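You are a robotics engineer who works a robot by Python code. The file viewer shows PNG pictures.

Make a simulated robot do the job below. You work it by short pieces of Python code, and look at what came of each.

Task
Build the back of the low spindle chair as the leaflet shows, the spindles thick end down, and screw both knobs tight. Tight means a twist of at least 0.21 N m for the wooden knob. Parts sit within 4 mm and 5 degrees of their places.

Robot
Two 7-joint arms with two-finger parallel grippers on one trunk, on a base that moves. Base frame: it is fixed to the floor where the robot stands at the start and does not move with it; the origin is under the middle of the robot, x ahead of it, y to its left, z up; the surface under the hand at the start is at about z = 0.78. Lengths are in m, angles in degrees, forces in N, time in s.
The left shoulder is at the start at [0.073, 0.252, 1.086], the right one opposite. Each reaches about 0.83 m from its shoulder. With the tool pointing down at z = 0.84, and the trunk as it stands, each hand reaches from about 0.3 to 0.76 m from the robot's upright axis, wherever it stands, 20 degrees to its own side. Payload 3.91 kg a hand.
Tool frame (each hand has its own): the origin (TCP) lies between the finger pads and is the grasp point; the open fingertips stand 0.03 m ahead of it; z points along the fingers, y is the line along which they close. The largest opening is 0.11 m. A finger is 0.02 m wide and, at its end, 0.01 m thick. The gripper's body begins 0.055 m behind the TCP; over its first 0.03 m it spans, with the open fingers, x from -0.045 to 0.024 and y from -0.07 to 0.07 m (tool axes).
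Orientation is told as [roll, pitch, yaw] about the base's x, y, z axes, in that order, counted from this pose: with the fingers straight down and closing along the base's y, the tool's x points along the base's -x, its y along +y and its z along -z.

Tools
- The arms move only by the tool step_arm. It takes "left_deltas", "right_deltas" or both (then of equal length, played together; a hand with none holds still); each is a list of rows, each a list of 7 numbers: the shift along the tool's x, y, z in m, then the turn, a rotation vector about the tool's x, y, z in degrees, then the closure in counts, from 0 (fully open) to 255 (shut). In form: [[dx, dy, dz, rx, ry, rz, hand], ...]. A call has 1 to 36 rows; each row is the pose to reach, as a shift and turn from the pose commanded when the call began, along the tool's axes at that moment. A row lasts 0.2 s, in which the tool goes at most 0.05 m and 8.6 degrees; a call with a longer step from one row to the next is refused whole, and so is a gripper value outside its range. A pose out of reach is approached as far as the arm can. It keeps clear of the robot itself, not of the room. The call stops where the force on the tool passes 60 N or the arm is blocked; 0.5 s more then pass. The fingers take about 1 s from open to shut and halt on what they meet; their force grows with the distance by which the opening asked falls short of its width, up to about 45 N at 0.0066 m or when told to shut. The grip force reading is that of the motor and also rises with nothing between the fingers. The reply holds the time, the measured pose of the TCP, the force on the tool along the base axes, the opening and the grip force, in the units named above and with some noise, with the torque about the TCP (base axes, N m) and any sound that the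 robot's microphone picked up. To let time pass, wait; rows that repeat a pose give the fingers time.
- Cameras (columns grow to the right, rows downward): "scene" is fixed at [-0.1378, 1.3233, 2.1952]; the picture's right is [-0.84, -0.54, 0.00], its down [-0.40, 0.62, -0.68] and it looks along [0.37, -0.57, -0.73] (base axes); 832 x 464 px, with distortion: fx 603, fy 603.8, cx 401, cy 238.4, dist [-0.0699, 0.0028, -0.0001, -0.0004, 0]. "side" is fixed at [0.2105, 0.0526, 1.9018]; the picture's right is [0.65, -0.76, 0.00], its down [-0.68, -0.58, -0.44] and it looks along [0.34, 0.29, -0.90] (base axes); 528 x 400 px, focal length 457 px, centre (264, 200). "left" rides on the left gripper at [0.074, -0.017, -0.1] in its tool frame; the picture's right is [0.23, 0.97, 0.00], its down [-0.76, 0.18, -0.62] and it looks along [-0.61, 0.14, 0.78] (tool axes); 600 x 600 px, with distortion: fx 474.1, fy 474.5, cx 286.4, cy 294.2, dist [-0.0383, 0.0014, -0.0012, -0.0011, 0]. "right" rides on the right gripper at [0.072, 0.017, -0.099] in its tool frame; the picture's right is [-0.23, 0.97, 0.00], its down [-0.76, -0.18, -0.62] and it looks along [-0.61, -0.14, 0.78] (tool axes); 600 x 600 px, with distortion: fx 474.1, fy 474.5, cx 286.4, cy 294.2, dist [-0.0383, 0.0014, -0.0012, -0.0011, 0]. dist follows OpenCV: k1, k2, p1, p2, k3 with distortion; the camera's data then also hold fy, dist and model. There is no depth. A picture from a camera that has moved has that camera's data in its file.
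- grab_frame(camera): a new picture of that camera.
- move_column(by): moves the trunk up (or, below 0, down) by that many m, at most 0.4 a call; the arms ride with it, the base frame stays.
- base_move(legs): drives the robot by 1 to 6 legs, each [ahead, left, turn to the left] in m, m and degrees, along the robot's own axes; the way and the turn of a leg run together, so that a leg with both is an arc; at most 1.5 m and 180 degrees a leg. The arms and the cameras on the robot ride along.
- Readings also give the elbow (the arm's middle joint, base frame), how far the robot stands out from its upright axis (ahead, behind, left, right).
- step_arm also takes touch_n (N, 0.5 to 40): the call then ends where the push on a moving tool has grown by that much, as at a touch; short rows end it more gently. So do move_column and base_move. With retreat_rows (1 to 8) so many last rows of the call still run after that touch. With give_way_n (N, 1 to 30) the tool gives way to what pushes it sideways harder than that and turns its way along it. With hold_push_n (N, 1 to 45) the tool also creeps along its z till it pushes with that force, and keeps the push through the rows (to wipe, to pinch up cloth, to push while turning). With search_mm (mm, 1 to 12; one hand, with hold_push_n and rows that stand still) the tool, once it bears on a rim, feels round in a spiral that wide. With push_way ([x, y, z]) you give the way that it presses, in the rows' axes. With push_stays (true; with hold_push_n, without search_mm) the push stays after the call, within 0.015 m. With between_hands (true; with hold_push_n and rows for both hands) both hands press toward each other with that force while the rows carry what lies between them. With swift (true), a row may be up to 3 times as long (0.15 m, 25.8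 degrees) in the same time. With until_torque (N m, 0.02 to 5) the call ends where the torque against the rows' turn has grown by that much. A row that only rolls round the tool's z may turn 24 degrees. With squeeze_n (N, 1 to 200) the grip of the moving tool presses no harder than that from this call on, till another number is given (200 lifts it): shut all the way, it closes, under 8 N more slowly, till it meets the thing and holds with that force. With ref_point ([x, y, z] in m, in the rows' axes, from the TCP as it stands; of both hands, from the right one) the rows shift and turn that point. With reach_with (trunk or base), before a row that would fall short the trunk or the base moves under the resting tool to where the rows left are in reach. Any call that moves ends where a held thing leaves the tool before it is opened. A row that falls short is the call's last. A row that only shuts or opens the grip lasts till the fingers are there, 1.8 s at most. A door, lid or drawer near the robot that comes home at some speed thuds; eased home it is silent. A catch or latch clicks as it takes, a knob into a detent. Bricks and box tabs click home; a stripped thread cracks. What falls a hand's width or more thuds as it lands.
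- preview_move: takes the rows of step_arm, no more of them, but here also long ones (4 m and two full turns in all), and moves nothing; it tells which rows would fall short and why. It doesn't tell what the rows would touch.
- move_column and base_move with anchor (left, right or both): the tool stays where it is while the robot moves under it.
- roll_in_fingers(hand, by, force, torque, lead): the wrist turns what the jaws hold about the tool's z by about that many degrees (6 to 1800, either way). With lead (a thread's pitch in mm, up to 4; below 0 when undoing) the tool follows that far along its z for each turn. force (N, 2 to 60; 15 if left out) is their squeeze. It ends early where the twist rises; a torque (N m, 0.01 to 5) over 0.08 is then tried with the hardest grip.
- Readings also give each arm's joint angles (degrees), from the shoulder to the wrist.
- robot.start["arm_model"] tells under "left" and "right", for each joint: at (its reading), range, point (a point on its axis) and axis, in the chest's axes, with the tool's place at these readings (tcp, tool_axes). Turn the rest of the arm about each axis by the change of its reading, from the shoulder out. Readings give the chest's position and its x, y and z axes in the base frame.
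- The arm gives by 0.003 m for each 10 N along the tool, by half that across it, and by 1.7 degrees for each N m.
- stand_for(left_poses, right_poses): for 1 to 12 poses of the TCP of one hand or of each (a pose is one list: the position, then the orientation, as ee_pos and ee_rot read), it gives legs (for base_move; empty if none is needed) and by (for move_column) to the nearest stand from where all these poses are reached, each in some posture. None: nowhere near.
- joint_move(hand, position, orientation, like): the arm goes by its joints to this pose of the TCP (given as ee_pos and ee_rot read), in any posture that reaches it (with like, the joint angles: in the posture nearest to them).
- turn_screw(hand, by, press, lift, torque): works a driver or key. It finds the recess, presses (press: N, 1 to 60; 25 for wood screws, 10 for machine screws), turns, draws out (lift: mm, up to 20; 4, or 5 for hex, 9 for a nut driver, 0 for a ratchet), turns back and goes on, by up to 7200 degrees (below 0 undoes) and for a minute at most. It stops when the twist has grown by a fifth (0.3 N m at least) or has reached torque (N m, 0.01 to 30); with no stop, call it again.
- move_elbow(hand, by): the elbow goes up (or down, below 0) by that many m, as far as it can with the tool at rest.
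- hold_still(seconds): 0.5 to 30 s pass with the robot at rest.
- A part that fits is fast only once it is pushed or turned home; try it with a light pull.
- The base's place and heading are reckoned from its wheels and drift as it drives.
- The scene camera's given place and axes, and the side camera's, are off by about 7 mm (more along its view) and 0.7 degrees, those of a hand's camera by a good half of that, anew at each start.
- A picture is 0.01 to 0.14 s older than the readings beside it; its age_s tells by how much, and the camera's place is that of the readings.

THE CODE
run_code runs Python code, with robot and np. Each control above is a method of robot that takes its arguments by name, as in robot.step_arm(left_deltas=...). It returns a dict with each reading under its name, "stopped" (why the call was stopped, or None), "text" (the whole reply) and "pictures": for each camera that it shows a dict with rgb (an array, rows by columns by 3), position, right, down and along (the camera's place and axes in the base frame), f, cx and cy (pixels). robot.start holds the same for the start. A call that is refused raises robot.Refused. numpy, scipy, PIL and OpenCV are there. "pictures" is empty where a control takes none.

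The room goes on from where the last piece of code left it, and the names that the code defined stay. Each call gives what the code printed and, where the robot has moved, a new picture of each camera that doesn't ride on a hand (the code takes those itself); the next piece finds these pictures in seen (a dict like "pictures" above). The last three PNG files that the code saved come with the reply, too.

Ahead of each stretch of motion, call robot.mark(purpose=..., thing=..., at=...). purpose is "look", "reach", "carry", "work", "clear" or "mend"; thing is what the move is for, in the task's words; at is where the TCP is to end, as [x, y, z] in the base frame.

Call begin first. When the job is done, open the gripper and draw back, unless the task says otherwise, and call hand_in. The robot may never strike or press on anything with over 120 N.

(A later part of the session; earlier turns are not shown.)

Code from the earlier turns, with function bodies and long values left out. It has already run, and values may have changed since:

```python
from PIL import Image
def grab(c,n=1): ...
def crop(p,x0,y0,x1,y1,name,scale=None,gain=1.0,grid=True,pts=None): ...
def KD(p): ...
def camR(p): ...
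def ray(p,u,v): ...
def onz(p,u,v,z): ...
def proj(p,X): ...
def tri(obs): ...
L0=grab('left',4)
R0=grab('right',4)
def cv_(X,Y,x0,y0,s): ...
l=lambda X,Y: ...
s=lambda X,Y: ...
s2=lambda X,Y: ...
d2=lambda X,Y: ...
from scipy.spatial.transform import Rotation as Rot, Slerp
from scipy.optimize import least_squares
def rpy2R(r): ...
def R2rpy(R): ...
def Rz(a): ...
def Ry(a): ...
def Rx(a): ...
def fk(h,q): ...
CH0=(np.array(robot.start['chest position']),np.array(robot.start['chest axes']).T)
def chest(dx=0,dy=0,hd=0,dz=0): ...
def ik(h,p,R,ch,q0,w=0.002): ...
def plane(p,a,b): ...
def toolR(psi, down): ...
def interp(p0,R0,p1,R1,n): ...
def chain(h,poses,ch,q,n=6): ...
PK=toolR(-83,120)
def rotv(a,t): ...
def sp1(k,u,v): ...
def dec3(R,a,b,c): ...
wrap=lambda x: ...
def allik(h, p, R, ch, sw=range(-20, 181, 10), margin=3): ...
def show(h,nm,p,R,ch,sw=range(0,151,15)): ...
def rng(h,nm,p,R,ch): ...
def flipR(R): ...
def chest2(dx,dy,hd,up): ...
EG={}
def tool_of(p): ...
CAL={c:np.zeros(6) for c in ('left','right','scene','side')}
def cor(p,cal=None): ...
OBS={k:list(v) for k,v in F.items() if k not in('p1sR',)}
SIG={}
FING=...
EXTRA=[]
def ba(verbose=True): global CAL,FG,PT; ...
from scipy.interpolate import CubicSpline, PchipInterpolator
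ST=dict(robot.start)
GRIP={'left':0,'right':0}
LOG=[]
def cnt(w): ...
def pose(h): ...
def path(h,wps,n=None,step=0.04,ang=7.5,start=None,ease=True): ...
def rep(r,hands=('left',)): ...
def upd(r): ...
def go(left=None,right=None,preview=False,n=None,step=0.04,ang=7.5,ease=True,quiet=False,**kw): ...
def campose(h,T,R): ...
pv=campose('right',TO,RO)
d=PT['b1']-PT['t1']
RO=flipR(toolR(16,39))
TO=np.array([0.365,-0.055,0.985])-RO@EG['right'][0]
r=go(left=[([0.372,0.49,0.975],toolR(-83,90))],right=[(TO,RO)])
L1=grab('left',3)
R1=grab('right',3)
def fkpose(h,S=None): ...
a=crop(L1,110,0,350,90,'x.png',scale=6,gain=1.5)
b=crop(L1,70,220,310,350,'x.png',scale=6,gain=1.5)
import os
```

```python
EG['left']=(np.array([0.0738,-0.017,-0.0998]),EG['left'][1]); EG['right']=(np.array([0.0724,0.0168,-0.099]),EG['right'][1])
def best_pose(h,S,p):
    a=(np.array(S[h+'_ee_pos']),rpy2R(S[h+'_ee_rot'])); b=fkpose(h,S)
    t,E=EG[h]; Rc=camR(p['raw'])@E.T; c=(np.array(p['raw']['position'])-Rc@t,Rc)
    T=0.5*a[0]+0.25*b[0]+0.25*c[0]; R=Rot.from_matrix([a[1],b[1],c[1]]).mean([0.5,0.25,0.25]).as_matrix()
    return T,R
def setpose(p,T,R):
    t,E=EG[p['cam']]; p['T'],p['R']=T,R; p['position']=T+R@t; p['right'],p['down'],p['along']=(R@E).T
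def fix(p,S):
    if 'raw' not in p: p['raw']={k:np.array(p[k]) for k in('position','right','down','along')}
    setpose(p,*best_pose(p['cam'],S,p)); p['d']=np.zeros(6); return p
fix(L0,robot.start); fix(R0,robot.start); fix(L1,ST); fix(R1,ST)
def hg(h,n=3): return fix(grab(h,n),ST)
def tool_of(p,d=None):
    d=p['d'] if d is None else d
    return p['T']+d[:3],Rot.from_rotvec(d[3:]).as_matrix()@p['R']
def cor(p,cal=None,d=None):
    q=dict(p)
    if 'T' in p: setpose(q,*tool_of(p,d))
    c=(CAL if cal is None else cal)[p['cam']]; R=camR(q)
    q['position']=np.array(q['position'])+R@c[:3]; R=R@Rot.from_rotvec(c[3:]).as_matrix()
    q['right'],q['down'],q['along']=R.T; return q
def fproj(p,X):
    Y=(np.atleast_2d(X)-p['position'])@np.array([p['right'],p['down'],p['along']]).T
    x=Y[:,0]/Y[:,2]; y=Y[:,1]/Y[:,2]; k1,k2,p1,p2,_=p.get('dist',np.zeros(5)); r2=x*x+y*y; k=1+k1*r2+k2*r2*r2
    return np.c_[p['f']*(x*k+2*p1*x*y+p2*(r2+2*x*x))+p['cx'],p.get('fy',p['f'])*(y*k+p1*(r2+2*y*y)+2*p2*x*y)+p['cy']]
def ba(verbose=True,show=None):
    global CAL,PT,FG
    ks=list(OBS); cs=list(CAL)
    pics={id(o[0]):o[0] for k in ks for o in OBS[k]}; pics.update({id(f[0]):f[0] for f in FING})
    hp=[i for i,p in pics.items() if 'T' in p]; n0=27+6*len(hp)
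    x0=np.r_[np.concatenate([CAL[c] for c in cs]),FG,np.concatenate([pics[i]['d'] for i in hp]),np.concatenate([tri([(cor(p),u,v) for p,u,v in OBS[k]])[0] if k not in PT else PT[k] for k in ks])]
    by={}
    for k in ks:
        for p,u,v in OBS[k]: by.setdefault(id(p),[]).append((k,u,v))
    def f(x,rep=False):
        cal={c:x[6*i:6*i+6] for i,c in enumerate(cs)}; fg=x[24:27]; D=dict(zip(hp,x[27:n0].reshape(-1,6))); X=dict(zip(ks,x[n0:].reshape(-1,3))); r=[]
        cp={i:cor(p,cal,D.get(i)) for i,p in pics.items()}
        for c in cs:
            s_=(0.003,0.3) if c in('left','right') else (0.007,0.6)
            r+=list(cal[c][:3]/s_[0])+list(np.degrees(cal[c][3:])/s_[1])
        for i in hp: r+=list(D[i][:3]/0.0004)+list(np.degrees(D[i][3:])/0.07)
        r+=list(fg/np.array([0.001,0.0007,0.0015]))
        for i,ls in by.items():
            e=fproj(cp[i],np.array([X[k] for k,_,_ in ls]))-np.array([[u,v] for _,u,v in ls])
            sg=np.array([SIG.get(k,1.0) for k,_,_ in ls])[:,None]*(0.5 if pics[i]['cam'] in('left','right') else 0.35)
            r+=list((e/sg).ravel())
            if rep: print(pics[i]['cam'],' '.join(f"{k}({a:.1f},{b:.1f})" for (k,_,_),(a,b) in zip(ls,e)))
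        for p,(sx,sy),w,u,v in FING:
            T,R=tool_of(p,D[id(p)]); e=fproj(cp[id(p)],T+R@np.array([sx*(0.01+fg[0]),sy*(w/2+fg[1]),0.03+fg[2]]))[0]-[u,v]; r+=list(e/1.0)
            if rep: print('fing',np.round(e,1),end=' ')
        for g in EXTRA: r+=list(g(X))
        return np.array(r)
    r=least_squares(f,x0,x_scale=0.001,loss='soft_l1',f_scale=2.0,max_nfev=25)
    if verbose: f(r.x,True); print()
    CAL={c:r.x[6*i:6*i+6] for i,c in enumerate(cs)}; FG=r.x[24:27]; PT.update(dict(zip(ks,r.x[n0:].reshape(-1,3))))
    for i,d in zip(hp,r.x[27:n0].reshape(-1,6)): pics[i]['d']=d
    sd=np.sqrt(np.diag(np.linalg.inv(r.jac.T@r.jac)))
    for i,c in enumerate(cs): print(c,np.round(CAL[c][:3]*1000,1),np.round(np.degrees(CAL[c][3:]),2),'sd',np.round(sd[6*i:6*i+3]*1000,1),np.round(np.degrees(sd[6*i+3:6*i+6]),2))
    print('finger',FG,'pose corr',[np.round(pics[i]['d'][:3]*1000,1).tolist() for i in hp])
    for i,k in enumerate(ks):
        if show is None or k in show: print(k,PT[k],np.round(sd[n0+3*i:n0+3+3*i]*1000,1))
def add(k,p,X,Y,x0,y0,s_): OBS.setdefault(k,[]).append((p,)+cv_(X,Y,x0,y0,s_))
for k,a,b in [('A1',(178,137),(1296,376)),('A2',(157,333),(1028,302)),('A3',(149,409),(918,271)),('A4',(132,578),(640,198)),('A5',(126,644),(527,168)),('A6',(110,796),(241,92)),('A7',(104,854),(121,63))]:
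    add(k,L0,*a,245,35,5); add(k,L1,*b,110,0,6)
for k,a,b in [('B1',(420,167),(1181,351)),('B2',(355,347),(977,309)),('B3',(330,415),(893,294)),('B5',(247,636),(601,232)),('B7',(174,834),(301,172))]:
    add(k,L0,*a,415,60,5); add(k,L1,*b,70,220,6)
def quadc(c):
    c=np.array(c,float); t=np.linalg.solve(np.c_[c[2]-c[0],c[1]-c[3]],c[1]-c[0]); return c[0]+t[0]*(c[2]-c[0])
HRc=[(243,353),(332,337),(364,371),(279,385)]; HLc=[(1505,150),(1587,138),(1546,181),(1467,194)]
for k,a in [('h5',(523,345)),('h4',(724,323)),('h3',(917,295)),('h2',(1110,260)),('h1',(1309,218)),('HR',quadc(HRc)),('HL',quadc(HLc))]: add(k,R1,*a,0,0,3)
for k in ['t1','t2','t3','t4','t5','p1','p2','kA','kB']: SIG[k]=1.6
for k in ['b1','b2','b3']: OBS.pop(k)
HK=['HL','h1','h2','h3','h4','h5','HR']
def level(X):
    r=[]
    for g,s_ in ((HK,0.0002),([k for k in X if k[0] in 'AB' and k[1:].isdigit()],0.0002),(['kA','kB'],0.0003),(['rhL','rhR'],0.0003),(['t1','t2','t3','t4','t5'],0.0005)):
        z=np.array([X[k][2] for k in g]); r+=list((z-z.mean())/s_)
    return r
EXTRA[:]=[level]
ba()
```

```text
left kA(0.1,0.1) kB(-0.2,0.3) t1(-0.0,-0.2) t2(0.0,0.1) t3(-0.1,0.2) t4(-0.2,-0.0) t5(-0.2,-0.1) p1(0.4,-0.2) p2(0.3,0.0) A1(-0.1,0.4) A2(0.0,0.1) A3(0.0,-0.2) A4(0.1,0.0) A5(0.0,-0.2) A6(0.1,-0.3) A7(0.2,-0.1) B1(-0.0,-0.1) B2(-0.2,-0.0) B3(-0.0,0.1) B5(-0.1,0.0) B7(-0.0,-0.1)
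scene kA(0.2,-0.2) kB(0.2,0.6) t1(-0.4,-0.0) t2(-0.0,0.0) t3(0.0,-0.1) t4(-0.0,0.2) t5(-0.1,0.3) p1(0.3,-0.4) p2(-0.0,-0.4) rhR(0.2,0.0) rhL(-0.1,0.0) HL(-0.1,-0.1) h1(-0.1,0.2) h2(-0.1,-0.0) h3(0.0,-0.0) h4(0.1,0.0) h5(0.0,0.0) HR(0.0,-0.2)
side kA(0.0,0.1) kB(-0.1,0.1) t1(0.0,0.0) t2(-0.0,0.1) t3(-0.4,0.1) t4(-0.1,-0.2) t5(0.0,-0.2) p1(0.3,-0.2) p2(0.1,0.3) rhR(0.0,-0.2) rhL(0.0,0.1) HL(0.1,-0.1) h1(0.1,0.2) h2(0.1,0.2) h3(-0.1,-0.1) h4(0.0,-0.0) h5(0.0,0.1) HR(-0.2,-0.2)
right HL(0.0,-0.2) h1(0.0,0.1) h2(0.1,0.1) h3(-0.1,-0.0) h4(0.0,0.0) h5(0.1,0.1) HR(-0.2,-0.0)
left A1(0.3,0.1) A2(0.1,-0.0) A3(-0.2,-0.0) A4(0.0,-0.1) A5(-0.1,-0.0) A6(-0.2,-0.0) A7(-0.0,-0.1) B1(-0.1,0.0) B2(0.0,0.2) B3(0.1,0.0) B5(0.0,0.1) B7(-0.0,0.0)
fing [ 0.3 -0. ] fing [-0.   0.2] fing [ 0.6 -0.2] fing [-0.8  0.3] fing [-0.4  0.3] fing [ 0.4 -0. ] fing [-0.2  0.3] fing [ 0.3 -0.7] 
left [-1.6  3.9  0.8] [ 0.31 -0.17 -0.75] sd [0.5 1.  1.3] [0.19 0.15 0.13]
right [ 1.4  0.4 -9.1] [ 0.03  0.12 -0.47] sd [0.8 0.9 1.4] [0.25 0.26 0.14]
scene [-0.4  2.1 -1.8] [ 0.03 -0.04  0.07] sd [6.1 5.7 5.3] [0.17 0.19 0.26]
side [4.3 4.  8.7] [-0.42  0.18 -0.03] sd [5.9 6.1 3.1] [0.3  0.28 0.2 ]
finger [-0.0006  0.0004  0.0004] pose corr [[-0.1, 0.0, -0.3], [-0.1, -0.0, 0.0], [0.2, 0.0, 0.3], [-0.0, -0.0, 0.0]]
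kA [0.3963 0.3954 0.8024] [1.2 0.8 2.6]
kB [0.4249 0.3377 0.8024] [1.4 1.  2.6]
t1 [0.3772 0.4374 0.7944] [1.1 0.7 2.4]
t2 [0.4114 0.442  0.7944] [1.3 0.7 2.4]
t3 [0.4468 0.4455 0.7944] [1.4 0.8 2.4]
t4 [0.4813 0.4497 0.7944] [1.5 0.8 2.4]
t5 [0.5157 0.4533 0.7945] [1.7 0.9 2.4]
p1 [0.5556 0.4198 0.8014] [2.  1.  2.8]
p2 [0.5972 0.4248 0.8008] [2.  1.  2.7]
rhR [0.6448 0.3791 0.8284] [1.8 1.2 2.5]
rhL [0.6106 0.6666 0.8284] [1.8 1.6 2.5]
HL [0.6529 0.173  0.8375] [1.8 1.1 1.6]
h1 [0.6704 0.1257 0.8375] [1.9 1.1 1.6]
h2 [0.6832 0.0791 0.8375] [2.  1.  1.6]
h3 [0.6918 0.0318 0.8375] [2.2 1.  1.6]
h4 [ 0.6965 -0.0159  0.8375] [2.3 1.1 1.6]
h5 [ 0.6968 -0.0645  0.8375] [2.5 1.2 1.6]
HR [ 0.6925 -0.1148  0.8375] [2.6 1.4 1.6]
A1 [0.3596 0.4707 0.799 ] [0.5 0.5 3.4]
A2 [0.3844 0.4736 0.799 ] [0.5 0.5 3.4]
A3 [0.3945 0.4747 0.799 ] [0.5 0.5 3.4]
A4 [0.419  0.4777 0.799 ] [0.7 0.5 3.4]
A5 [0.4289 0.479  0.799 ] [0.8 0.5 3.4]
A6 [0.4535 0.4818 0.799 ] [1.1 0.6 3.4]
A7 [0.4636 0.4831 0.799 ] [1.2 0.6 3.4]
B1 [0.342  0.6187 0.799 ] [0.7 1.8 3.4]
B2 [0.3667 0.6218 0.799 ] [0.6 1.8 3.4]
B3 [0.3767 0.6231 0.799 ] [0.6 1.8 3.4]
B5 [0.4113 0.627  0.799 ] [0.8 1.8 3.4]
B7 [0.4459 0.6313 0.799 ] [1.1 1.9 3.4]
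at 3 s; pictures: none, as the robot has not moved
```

```python
from scipy.ndimage import map_coordinates, gaussian_filter1d
def edge(p,c,nrm,w=4.0):
    t=np.arange(-w,w+.01,0.25); im=p['rgb'].astype(float); tg=np.array([-nrm[1],nrm[0]]); prof=0
    for o in (-2,-1,0,1,2):
        xy=c[None]+t[:,None]*nrm+o*tg
        prof=prof+np.stack([map_coordinates(im[...,i],[xy[:,1],xy[:,0]],order=1) for i in range(3)],1)/5
    g=np.linalg.norm(gaussian_filter1d(prof,2,axis=0,order=1),axis=1); g[:3]=0; g[-3:]=0; i=np.argmax(g)
    return c+t[i]*nrm,g[i]*4
def green(p,uv):
    u,v=int(round(uv[0])),int(round(uv[1]))
    if not(6<u<593 and 6<v<593): return True
    a=p['rgb'][v-5:v+6,u-5:u+6].astype(int); return ((a[...,1]>a[...,0]+4)|(a[...,2]>a[...,0]-2)).mean()>0.1
KN=np.array([0,0.02,0.03,0.04,0.05,0.06,0.08,0.11,0.14,0.17,0.2,0.228])
RAD=np.array([.0068,.0068,.0075,.0085,.009,.009,.0085,.0078,.007,.006,.005,.005])
uy=np.array([np.cos(np.radians(96.8)),np.sin(np.radians(96.8)),0])
SP={i:[PT['t%d'%i]+uy*0.238+[0,0,0.006],PT['t%d'%i].copy()] for i in range(1,6)}   # thick end, tip
def sil(p,B,T,ss,w=4,rad=None):
    q=cor(p); u=(T-B)/np.linalg.norm(T-B); out=[]
    for s_ in ss:
        C=B+u*s_; n=np.cross(u,C-q['position']); n/=np.linalg.norm(n); r=np.interp(s_,KN,RAD) if rad is None else rad(s_)
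        for sg in(1,-1):
            a,b=fproj(q,np.array([C+sg*r*n,C+sg*r*n+u*0.002])); tg=(b-a)/np.linalg.norm(b-a); nr=np.array([-tg[1],tg[0]])
            if green(p,a): continue
            e,g=edge(p,a,nr,w)
            if g>4: out.append((p,e,sg,s_))
    return out
def lined(o,d,B,u):
    n=np.cross(u,d); n/=np.linalg.norm(n); 
    A=np.array([[1,-u@d],[u@d,-1]]); s_,t=np.linalg.solve(A,[(o-B)@u,(o-B)@d]); return (o-B)@n,s_
def fitsp(views,ids,w=4):
    global RAD
    E={i:[(ray(cor(p),*e),sg,p,e) for v in views for p,e,sg,_ in sil(v,*SP[i],np.arange(0.008,0.226,0.006),w)] for i in ids}
    ux=np.cross(uy,[0,0,1])
    def un(x): return {i:(SP[i][0]+ux*x[2+2*j]+[0,0,x[0]],SP[i][1]+ux*x[3+2*j]+[0,0,x[1]]) for j,i in enumerate(ids)}
    def f(x):
        r=[]; rad=x[2+2*len(ids):]
        for i,(B,T) in un(x).items():
            u=(T-B)/np.linalg.norm(T-B)
            for (o,d),sg,_,_ in E[i]:
                dd,s_=lined(o,d,B,u); r.append((dd*sg-np.interp(s_,KN,rad))*1000)
        return np.r_[r,(rad-RAD)*100]
    r=least_squares(f,np.r_[np.zeros(2+2*len(ids)),RAD],x_scale=0.001,loss='cauchy',f_scale=0.25)
    for i,v in un(r.x).items(): SP[i]=list(v)
    RAD=r.x[2+2*len(ids):]; print('med',np.median(np.abs(r.fun)),'dia',np.round(RAD*2000,1))
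    for i in ids:
        d=SP[i][0]-SP[i][1]; print(i,SP[i],'yaw',round(np.degrees(np.arctan2(d[1],d[0])),2),'rise',round(np.degrees(np.arcsin(d[2]/np.linalg.norm(d))),2))
    return E
for w in (6,3,2.5): E=fitsp([L0,L1],[1,2,3,4,5],w)
crop(L0,200,40,600,300,'a.png',scale=4,pts=[e for i in E for _,_,p,e in E[i] if p is L0]+list(fproj(cor(L0),np.array([SP[i][j] for i in SP for j in (0,1)]))))
crop(L1,0,0,350,350,'b.png',scale=4,pts=[e for i in E for _,_,p,e in E[i] if p is L1]+list(fproj(cor(L1),np.array([SP[i][0] for i in SP]))))
```

```text
med 0.15783807721024123 dia [13.6 13.8 14.3 16.1 18.6 18.1 18.2 16.6 14.5 12.5 10.5  9. ]
1 [array([0.3483, 0.6736, 0.8005]), array([0.3761, 0.4373, 0.7962])] yaw 96.72 rise 1.03
2 [array([0.383 , 0.6783, 0.8005]), array([0.4105, 0.4419, 0.7962])] yaw 96.63 rise 1.03
3 [array([0.4177, 0.6817, 0.8004]), array([0.4454, 0.4453, 0.7961])] yaw 96.68 rise 1.03
4 [array([0.4521, 0.6859, 0.8005]), array([0.4799, 0.4496, 0.7962])] yaw 96.7 rise 1.03
5 [array([0.487 , 0.6896, 0.8005]), array([0.5145, 0.4532, 0.7962])] yaw 96.62 rise 1.03
med 0.1548888671979009 dia [13.6 13.8 14.2 16.3 18.3 18.  18.2 16.6 14.5 12.5 10.5  8.9]
1 [array([0.3483, 0.6736, 0.8007]), array([0.3762, 0.4373, 0.7959])] yaw 96.72 rise 1.15
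2 [array([0.3829, 0.6783, 0.8007]), array([0.4107, 0.4419, 0.7959])] yaw 96.69 rise 1.15
3 [array([0.4176, 0.6817, 0.8006]), array([0.4455, 0.4454, 0.7958])] yaw 96.74 rise 1.15
4 [array([0.4521, 0.6859, 0.8007]), array([0.4801, 0.4496, 0.7959])] yaw 96.75 rise 1.15
5 [array([0.4867, 0.6895, 0.8007]), array([0.5147, 0.4532, 0.7959])] yaw 96.74 rise 1.15
med 0.15212805692906786 dia [13.7 13.7 14.2 16.4 18.1 18.  18.2 16.6 14.5 12.5 10.3  9. ]
1 [array([0.3483, 0.6736, 0.8006]), array([0.3762, 0.4373, 0.7961])] yaw 96.74 rise 1.09
2 [array([0.3829, 0.6783, 0.8006]), array([0.4106, 0.4419, 0.7961])] yaw 96.68 rise 1.09
3 [array([0.4176, 0.6817, 0.8006]), array([0.4455, 0.4453, 0.796 ])] yaw 96.73 rise 1.09
4 [array([0.4521, 0.6859, 0.8006]), array([0.48  , 0.4496, 0.7961])] yaw 96.74 rise 1.09
5 [array([0.4867, 0.6895, 0.8007]), array([0.5146, 0.4532, 0.7961])] yaw 96.72 rise 1.09
at 3 s; pictures: a.png, b.png
```

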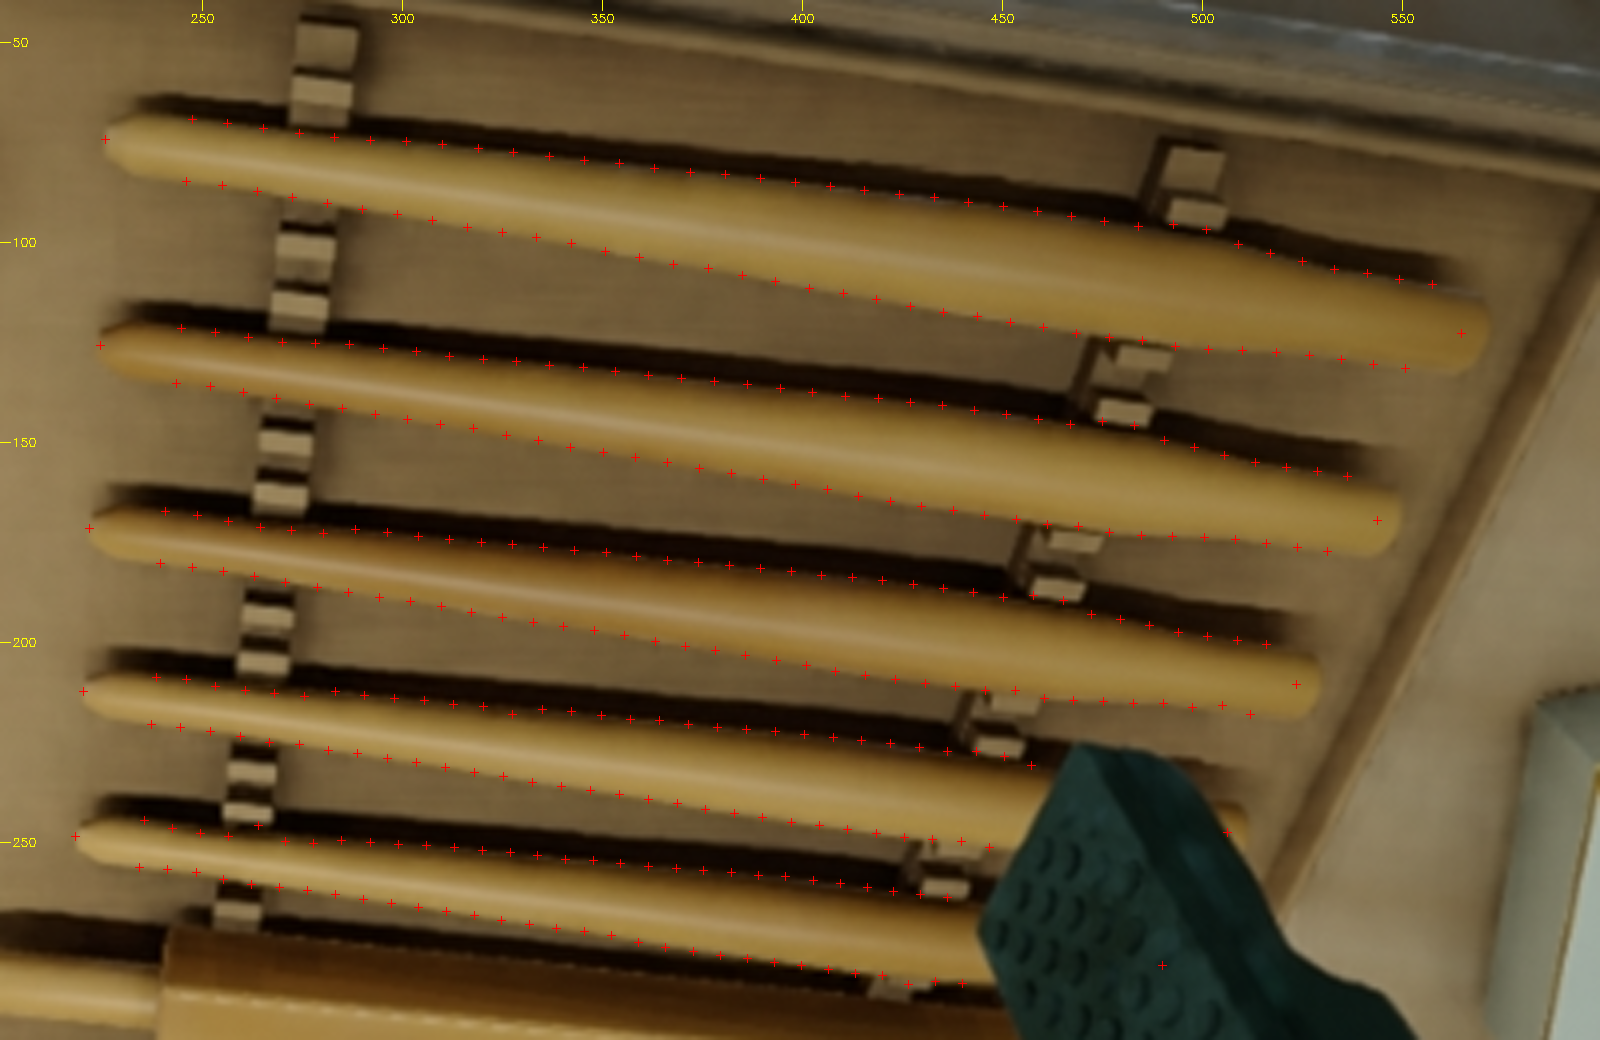

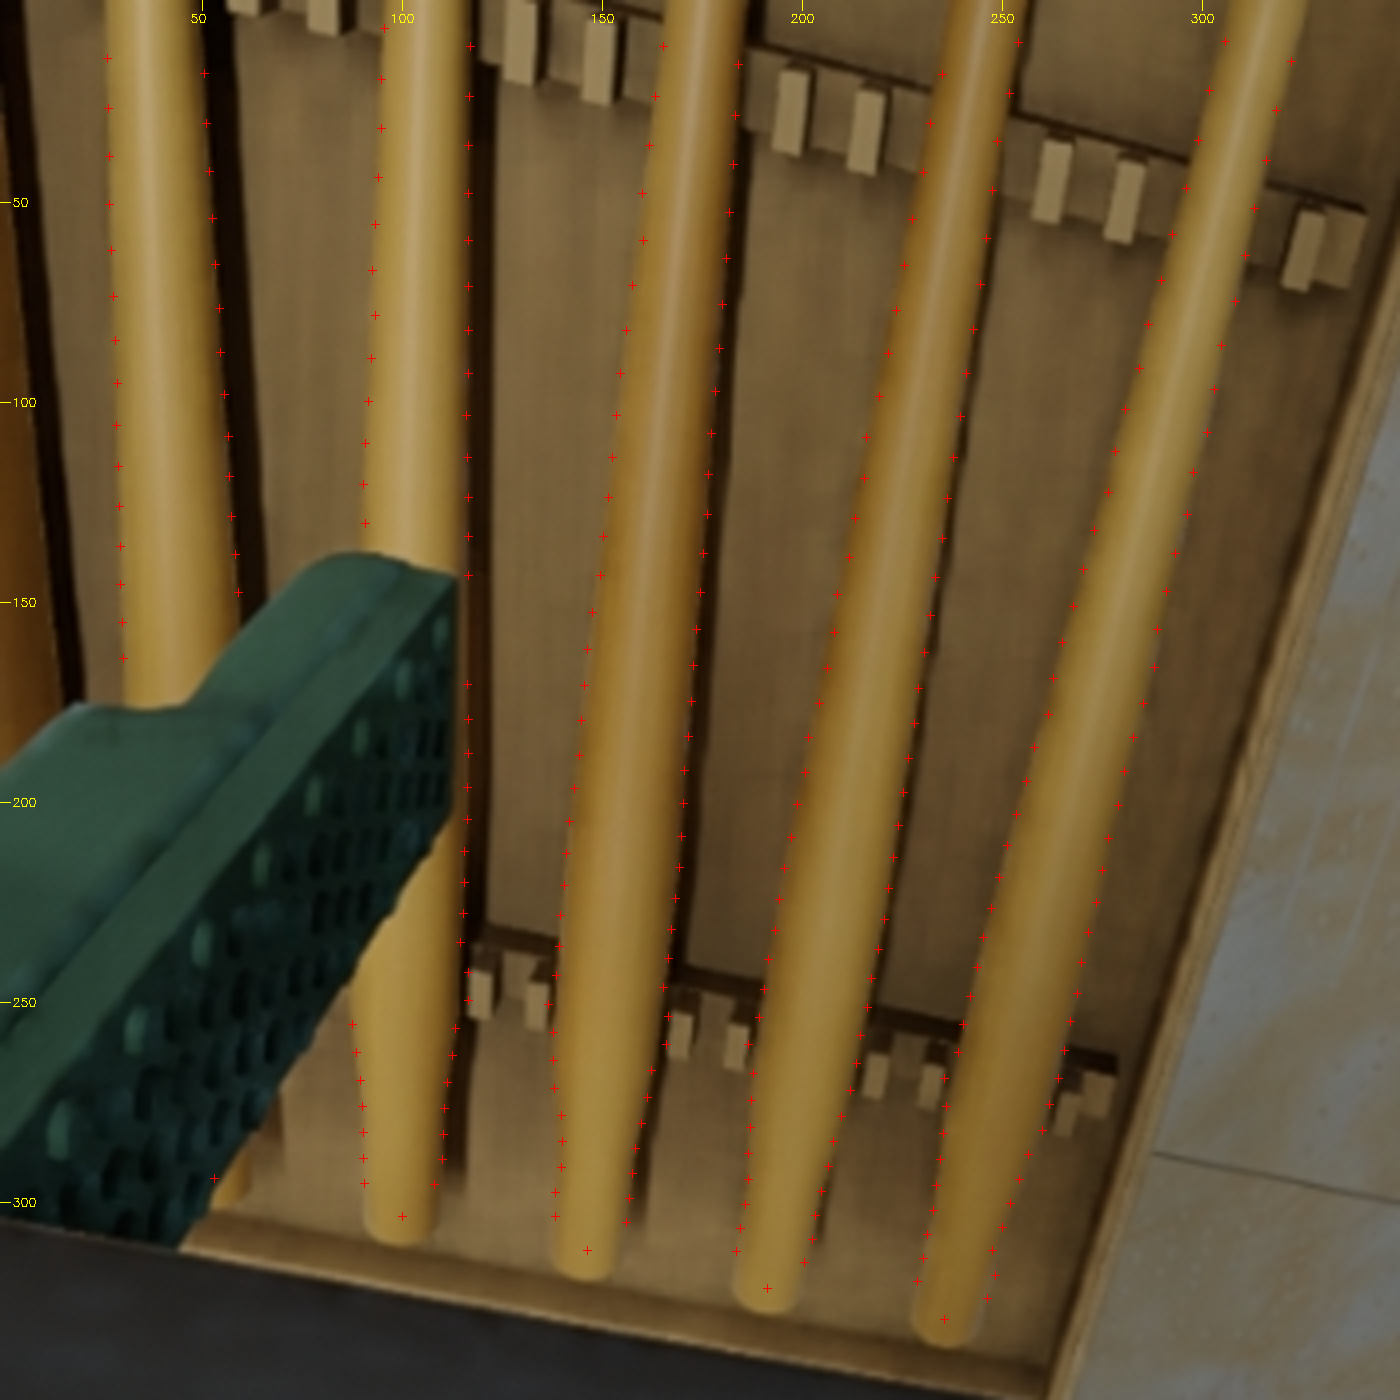

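```python
def spaxis(i):
    B,T=SP[i]; d=(T-B); yaw=np.arctan2(d[1],d[0]); e=np.radians(-1.35)
    u=np.array([np.cos(yaw)*np.cos(e),np.sin(yaw)*np.cos(e),np.sin(e)]); M=B+d/np.linalg.norm(d)*0.1
    return M-u*0.1015,u
def grasp_sp(i,s_=0.078):
    B,u=spaxis(i); G=B+u*s_; R=toolR(np.degrees(np.arctan2(u[1],u[0])),121.35)
    return G-R[:,2]*0.021,R
Tg,Rg=grasp_sp(1); print(Tg,R2rpy(Rg),Rg.T@spaxis(1)[1])
robot.mark(purpose='reach',thing='first spindle',at=list(Tg))
r=go(left=[(Tg-Rg[:,2]*0.055,Rg,cnt(0.027))],ang=6)
L2=hg('left')
crop(L2,0,0,600,420,'a.png',scale=3,gain=1.2,pts=list(fproj(cor(L2),np.array([v for k,v in PT.items() if k[0]=='B' or k=='rhL']+[spaxis(i)[0] for i in SP]))))
```

```text
[0.3585 0.5868 0.8172] [  0.     -31.35    96.7408] [ 0.866 -0.    -0.5  ]
t 5.1 stopped None
left [0.3627, 0.558, 0.8635] [0.1, -31.4, 96.8] F [0.1, -0.3, 0.0] T [-0.03, 0.02, 0.03] w 0.0274 0.0 q [8.6, 125.5, -13.6, 120.4, 77.2, -63.8, 140.9] el [0.1715, 0.5258, 1.2499]
["left joints allow a turn about the tool's z of: [310.0, -30.0]"]
at 5 s; pictures: scene, side, a.png
```

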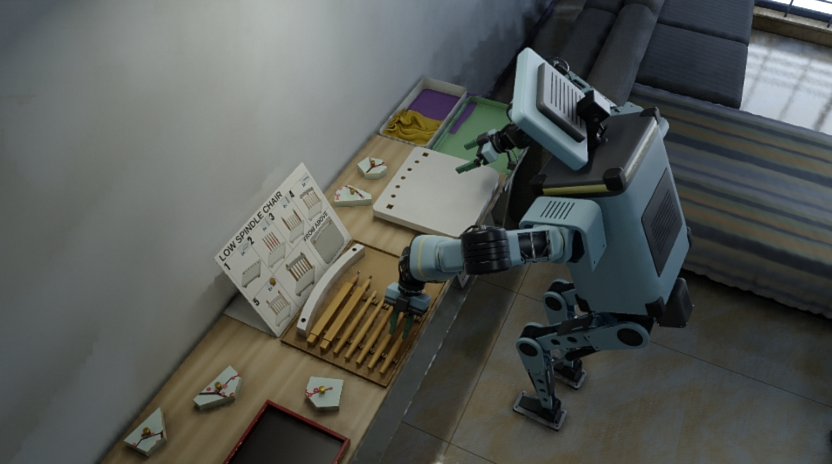

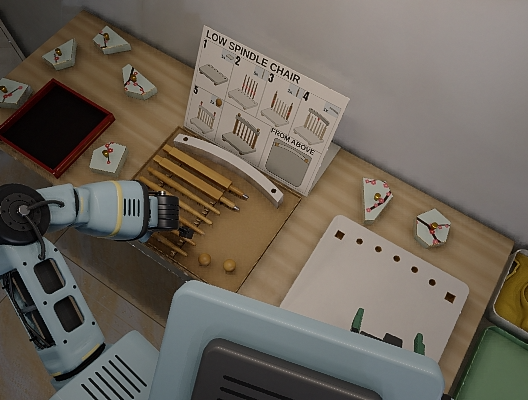

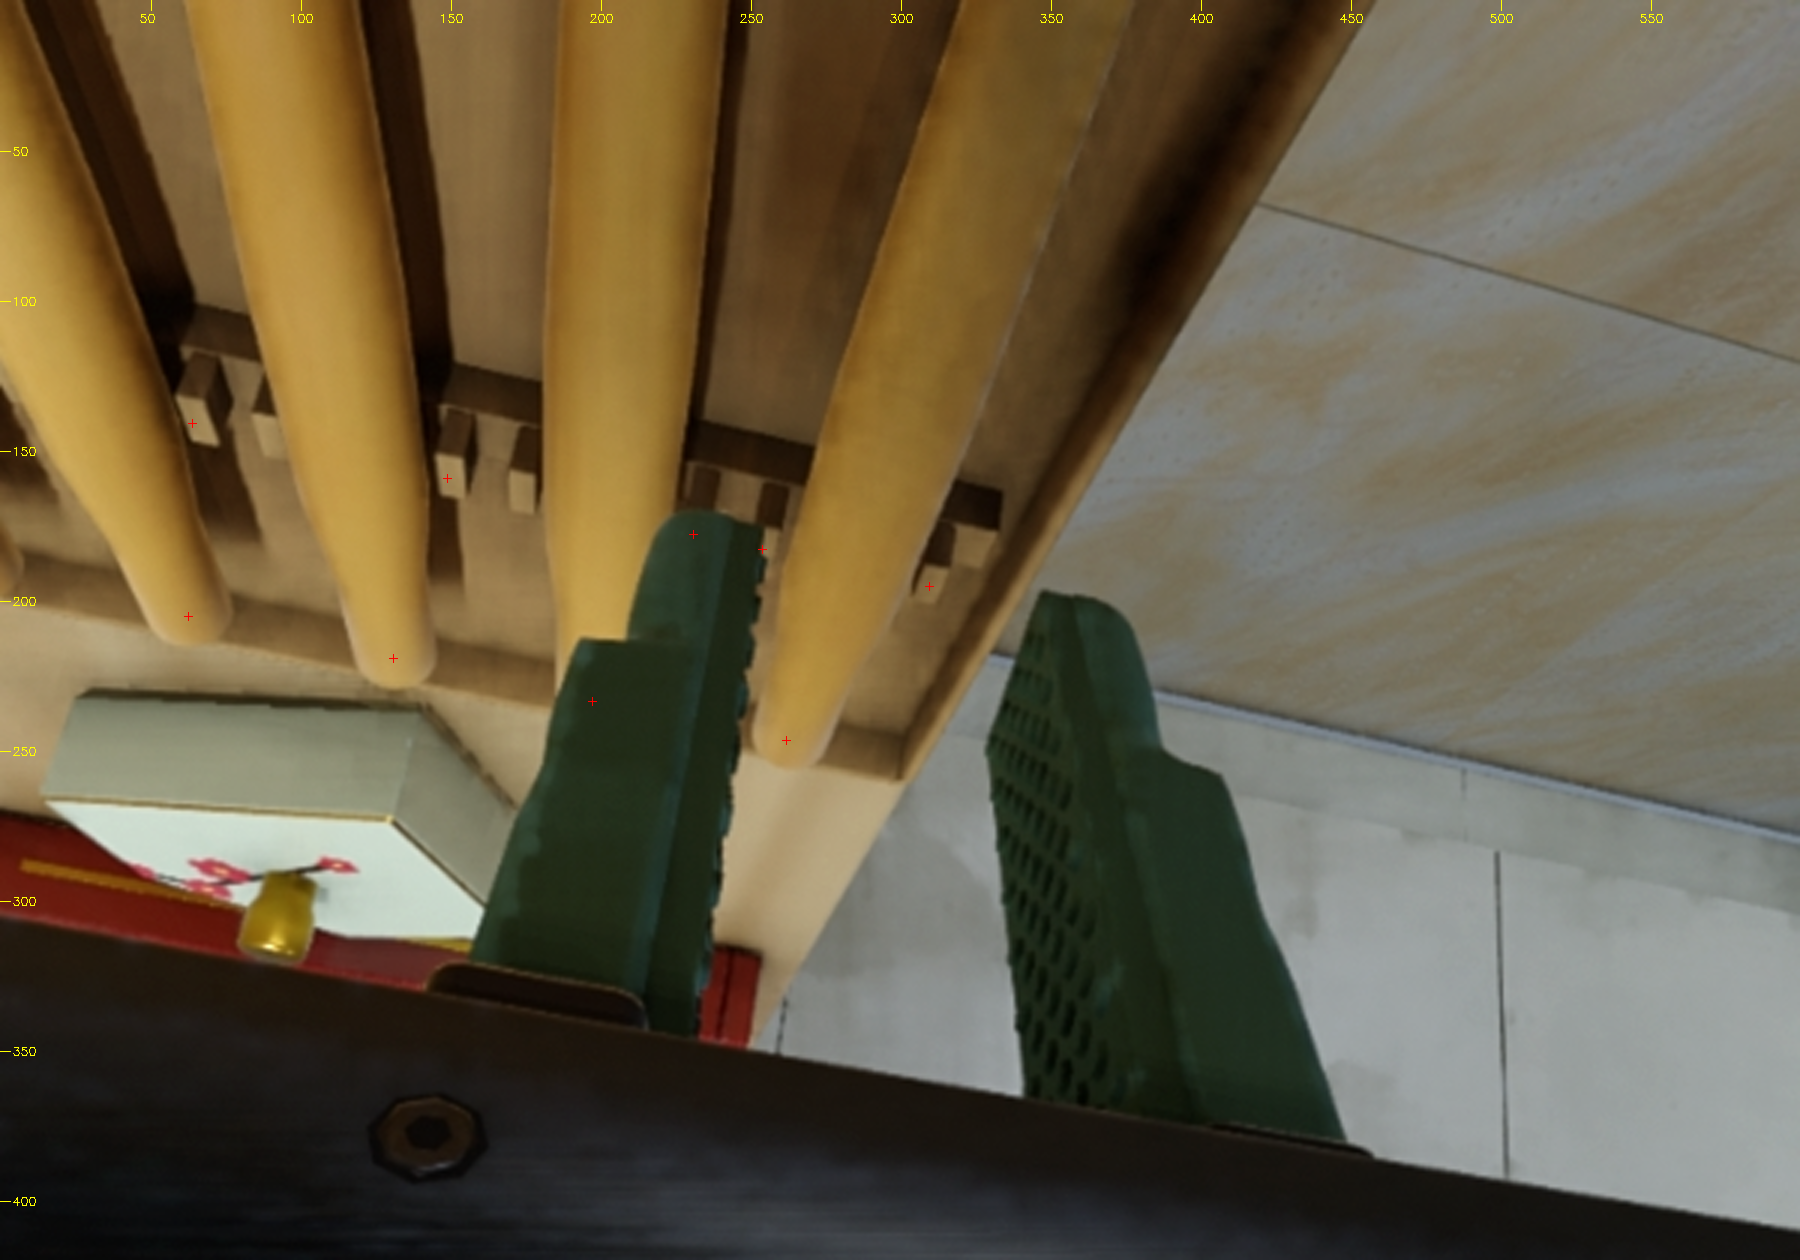

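```python
for k,a in [('B1',(932,585)),('B5',(453,476)),('B7',(201,421))]: add(k,L2,*a,0,0,3)
add('B4',L2,522,493,0,0,3); add('B4',L1,686,250,70,220,6)
add('rim',L2,899,780,0,0,3); add('rim',L1,785,1050,0,0,3); add('flo',L2,903,738,0,0,3); add('flo',L1,782,1026,0,0,3); SIG['rim']=2;SIG['flo']=3
add('barTop',L2,1000,532,0,0,3); add('barTop',L1,1253,292,70,220,6); add('barBot',L2,1002,491,0,0,3); add('barBot',L1,1256,263,70,220,6);SIG['barTop']=1.5;SIG['barBot']=1.5
FING+=[(L2,(1,-1),0.0274)+cv_(763,527,0,0,3),(L2,(1,1),0.0274)+cv_(1043,591,0,0,3),(L2,(-1,1),0.0274)+cv_(987,748,0,0,3)]
ba(show=['t1','kA','kB','p1','p2','rhR','rhL','A1','B1','rim','flo','barTop','barBot']+HK)
for w in (4,3): E=fitsp([L0,L1,L2],[1,2,3,4,5],w)
print(grasp_sp(1)[0], tool_of(L2)[0])
```

```text
left kA(0.2,0.1) kB(-0.2,0.2) t1(-0.0,-0.1) t2(0.0,0.1) t3(-0.1,0.2) t4(-0.2,-0.0) t5(-0.2,-0.1) p1(0.4,-0.2) p2(0.3,-0.0) A1(-0.1,0.3) A2(0.0,0.1) A3(-0.0,-0.2) A4(0.1,0.0) A5(-0.0,-0.2) A6(0.0,-0.2) A7(0.2,-0.0) B1(0.0,-0.1) B2(-0.1,-0.0) B3(0.0,0.1) B5(-0.1,0.0) B7(0.0,-0.2)
scene kA(0.2,-0.3) kB(0.2,0.6) t1(-0.4,-0.0) t2(0.0,0.0) t3(0.0,-0.1) t4(-0.0,0.2) t5(-0.1,0.3) p1(0.3,-0.4) p2(-0.0,-0.4) rhR(0.2,-0.0) rhL(-0.1,0.0) HL(-0.1,-0.0) h1(-0.1,0.2) h2(-0.1,0.0) h3(0.0,-0.0) h4(0.1,0.0) h5(0.0,0.0) HR(0.0,-0.2)
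side kA(0.0,0.1) kB(-0.0,0.1) t1(0.1,0.0) t2(0.0,0.1) t3(-0.4,0.1) t4(-0.1,-0.2) t5(-0.0,-0.2) p1(0.3,-0.2) p2(0.1,0.3) rhR(0.0,-0.2) rhL(0.0,0.1) HL(0.1,-0.0) h1(0.0,0.2) h2(0.1,0.2) h3(-0.1,-0.1) h4(0.0,-0.0) h5(0.0,0.1) HR(-0.2,-0.2)
right HL(-0.0,-0.2) h1(0.0,0.1) h2(0.1,0.1) h3(-0.1,-0.0) h4(0.0,0.0) h5(0.1,0.1) HR(-0.1,-0.0)
left A1(0.3,0.1) A2(0.1,0.0) A3(-0.2,-0.0) A4(0.0,-0.0) A5(-0.1,0.0) A6(-0.1,-0.0) A7(-0.0,-0.1) B1(-0.2,0.0) B2(-0.0,0.2) B3(0.1,-0.0) B5(0.1,0.0) B7(0.2,0.0) B4(-0.3,0.1) rim(-0.4,-0.0) flo(0.4,0.0) barTop(0.4,-0.0) barBot(-0.2,0.0)
left B1(0.0,-0.1) B5(-0.0,0.1) B7(-0.2,0.1) B4(0.2,-0.1) rim(0.3,0.0) flo(-0.3,-0.0) barTop(-0.2,-0.0) barBot(0.1,0.0)
fing [ 0.3 -0.5] fing [-0.1  0.3] fing [ 0.7 -0.3] fing [-0.9  0.6] fing [-0.5  0.1] fing [0.5 0.1] fing [-0.1  0.1] fing [ 0.3 -0.5] fing [0.2 0.5] fing [-0.4  0.5] fing [ 0.3 -0.9] 
left [-1.7  4.1 -0.2] [ 0.35 -0.12 -0.79] sd [0.4 0.8 0.9] [0.13 0.13 0.12]
right [  1.4   0.3 -10.2] [-0.04  0.11 -0.46] sd [0.8 0.8 1. ] [0.24 0.25 0.13]
scene [-0.6  1.5 -1.7] [ 0.02 -0.01  0.08] sd [6.1 5.6 5.2] [0.17 0.19 0.25]
side [3.9 4.1 8. ] [-0.43  0.18  0.  ] sd [5.9 6.2 3. ] [0.3  0.28 0.19]
finger [-0.0005  0.0008  0.0005] pose corr [[-0.1, -0.0, -0.2], [-0.0, -0.0, 0.0], [0.0, 0.1, 0.2], [0.1, -0.1, 0.0], [-0.0, -0.0, -0.0]]
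kA [0.3957 0.3953 0.8032] [1.  0.8 2.5]
kB [0.4243 0.3376 0.8032] [1.1 1.  2.5]
t1 [0.3766 0.4373 0.7951] [0.9 0.7 2.3]
p1 [0.555  0.4198 0.802 ] [1.8 0.9 2.6]
p2 [0.5966 0.4249 0.8014] [1.9 1.  2.5]
rhR [0.6442 0.379  0.829 ] [1.6 1.2 2.3]
rhL [0.6101 0.6663 0.829 ] [1.7 1.5 2.3]
HL [0.6522 0.1729 0.8379] [1.6 1.1 1.5]
h1 [0.6697 0.1256 0.8378] [1.7 1.  1.5]
h2 [0.6825 0.079  0.8378] [1.9 1.  1.5]
h3 [0.691  0.0316 0.8378] [2.  1.  1.5]
h4 [ 0.6957 -0.016   0.8378] [2.1 1.  1.5]
h5 [ 0.696  -0.0647  0.8378] [2.3 1.1 1.5]
HR [ 0.6916 -0.115   0.8378] [2.4 1.3 1.5]
A1 [0.3594 0.4706 0.7977] [0.4 0.4 1.1]
B1 [0.3415 0.6196 0.7977] [0.5 0.8 1. ]
rim [0.3203 0.6945 0.7934] [1.1 2.7 2. ]
flo [0.321  0.6944 0.7841] [1.5 4.  2.9]
barTop [0.3342 0.6134 0.7898] [0.7 1.6 1.6]
barBot [0.334  0.6148 0.7814] [0.8 1.7 1.8]
med 0.1418046543328411 dia [13.9 13.8 14.6 16.7 18.5 18.1 18.3 16.7 14.6 12.6 10.6  8.9]
1 [array([0.3479, 0.6736, 0.8   ]), array([0.3761, 0.4373, 0.7942])] yaw 96.81 rise 1.4
2 [array([0.3827, 0.6783, 0.8   ]), array([0.4108, 0.4419, 0.7942])] yaw 96.78 rise 1.4
3 [array([0.4176, 0.6817, 0.7999]), array([0.4459, 0.4454, 0.7941])] yaw 96.84 rise 1.4
4 [array([0.4523, 0.686 , 0.8   ]), array([0.4807, 0.4497, 0.7942])] yaw 96.86 rise 1.4
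5 [array([0.487 , 0.6896, 0.8001]), array([0.5156, 0.4533, 0.7942])] yaw 96.91 rise 1.4
med 0.15031127797804703 dia [14.1 13.9 14.6 16.7 18.5 18.1 18.3 16.7 14.6 12.6 10.6  8.9]
1 [array([0.3479, 0.6736, 0.8   ]), array([0.3761, 0.4373, 0.7942])] yaw 96.81 rise 1.38
2 [array([0.3827, 0.6783, 0.7999]), array([0.4108, 0.4419, 0.7942])] yaw 96.79 rise 1.38
3 [array([0.4176, 0.6817, 0.7999]), array([0.4459, 0.4454, 0.7941])] yaw 96.82 rise 1.38
4 [array([0.4523, 0.686 , 0.7999]), array([0.4807, 0.4497, 0.7942])] yaw 96.84 rise 1.38
5 [array([0.487 , 0.6896, 0.8   ]), array([0.5157, 0.4533, 0.7943])] yaw 96.92 rise 1.38
[0.3582 0.5868 0.816 ] [0.3621 0.5575 0.8638]
at 5 s; pictures: none, as the robot has not moved
```

```python
def grasp_sp(i,s_=0.078):
    B,u=spaxis(i); G=B+u*s_; R=toolR(np.degrees(np.arctan2(u[1],u[0])),121.35)
    return G-R[:,2]*0.0212,R
def grip(h,c,**kw):
    r=robot.step_arm(**{h+'_deltas':[[0,0,0,0,0,0,c]]},**kw); upd(r); GRIP[h]=c; rep(r,(h,)); return r
Tg,Rg=grasp_sp(1)
GRIP['left']=cnt(0.0238)
r=go(left=[(Tg,Rg)],n=4,touch_n=6)
if r['stopped'] is None:
    La=hg('left',1)
    grip('left',255)
L3=hg('left')
print(Tg,tool_of(L3)[0])
crop(L3,0,0,600,420,'a.png',scale=3,gain=1.2,pts=list(fproj(cor(L3),np.array([v for k,v in PT.items() if k[0]=='B' or k=='rhL']+[spaxis(i)[0] for i in SP]))))
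```

```text
t 7.8 stopped None
left [0.3583, 0.5873, 0.8178] [0.1, -31.4, 96.8] F [1.2, 0.2, -0.3] T [0.01, -0.01, 0.02] w 0.0242 0.1 q [1.7, 120.7, -14.0, 115.2, 70.6, -60.2, 141.6] el [0.1774, 0.5432, 1.215]
["left joints allow a turn about the tool's z of: [320.0, -40.0]"]
t 8.4 stopped None
left [0.3582, 0.5873, 0.8178] [0.1, -31.4, 96.8] F [-0.2, -0.3, -0.5] T [-0.02, -0.02, -0.01] w 0.0163 44.9 q [1.8, 120.7, -14.0, 115.2, 70.6, -60.2, 141.6] el [0.1774, 0.5432, 1.215]
["left joints allow a turn about the tool's z of: [320.0, -40.0]"]
[0.3582 0.5867 0.8162] [0.3574 0.587  0.8179]
at 8 s; pictures: scene, side, a.png
```

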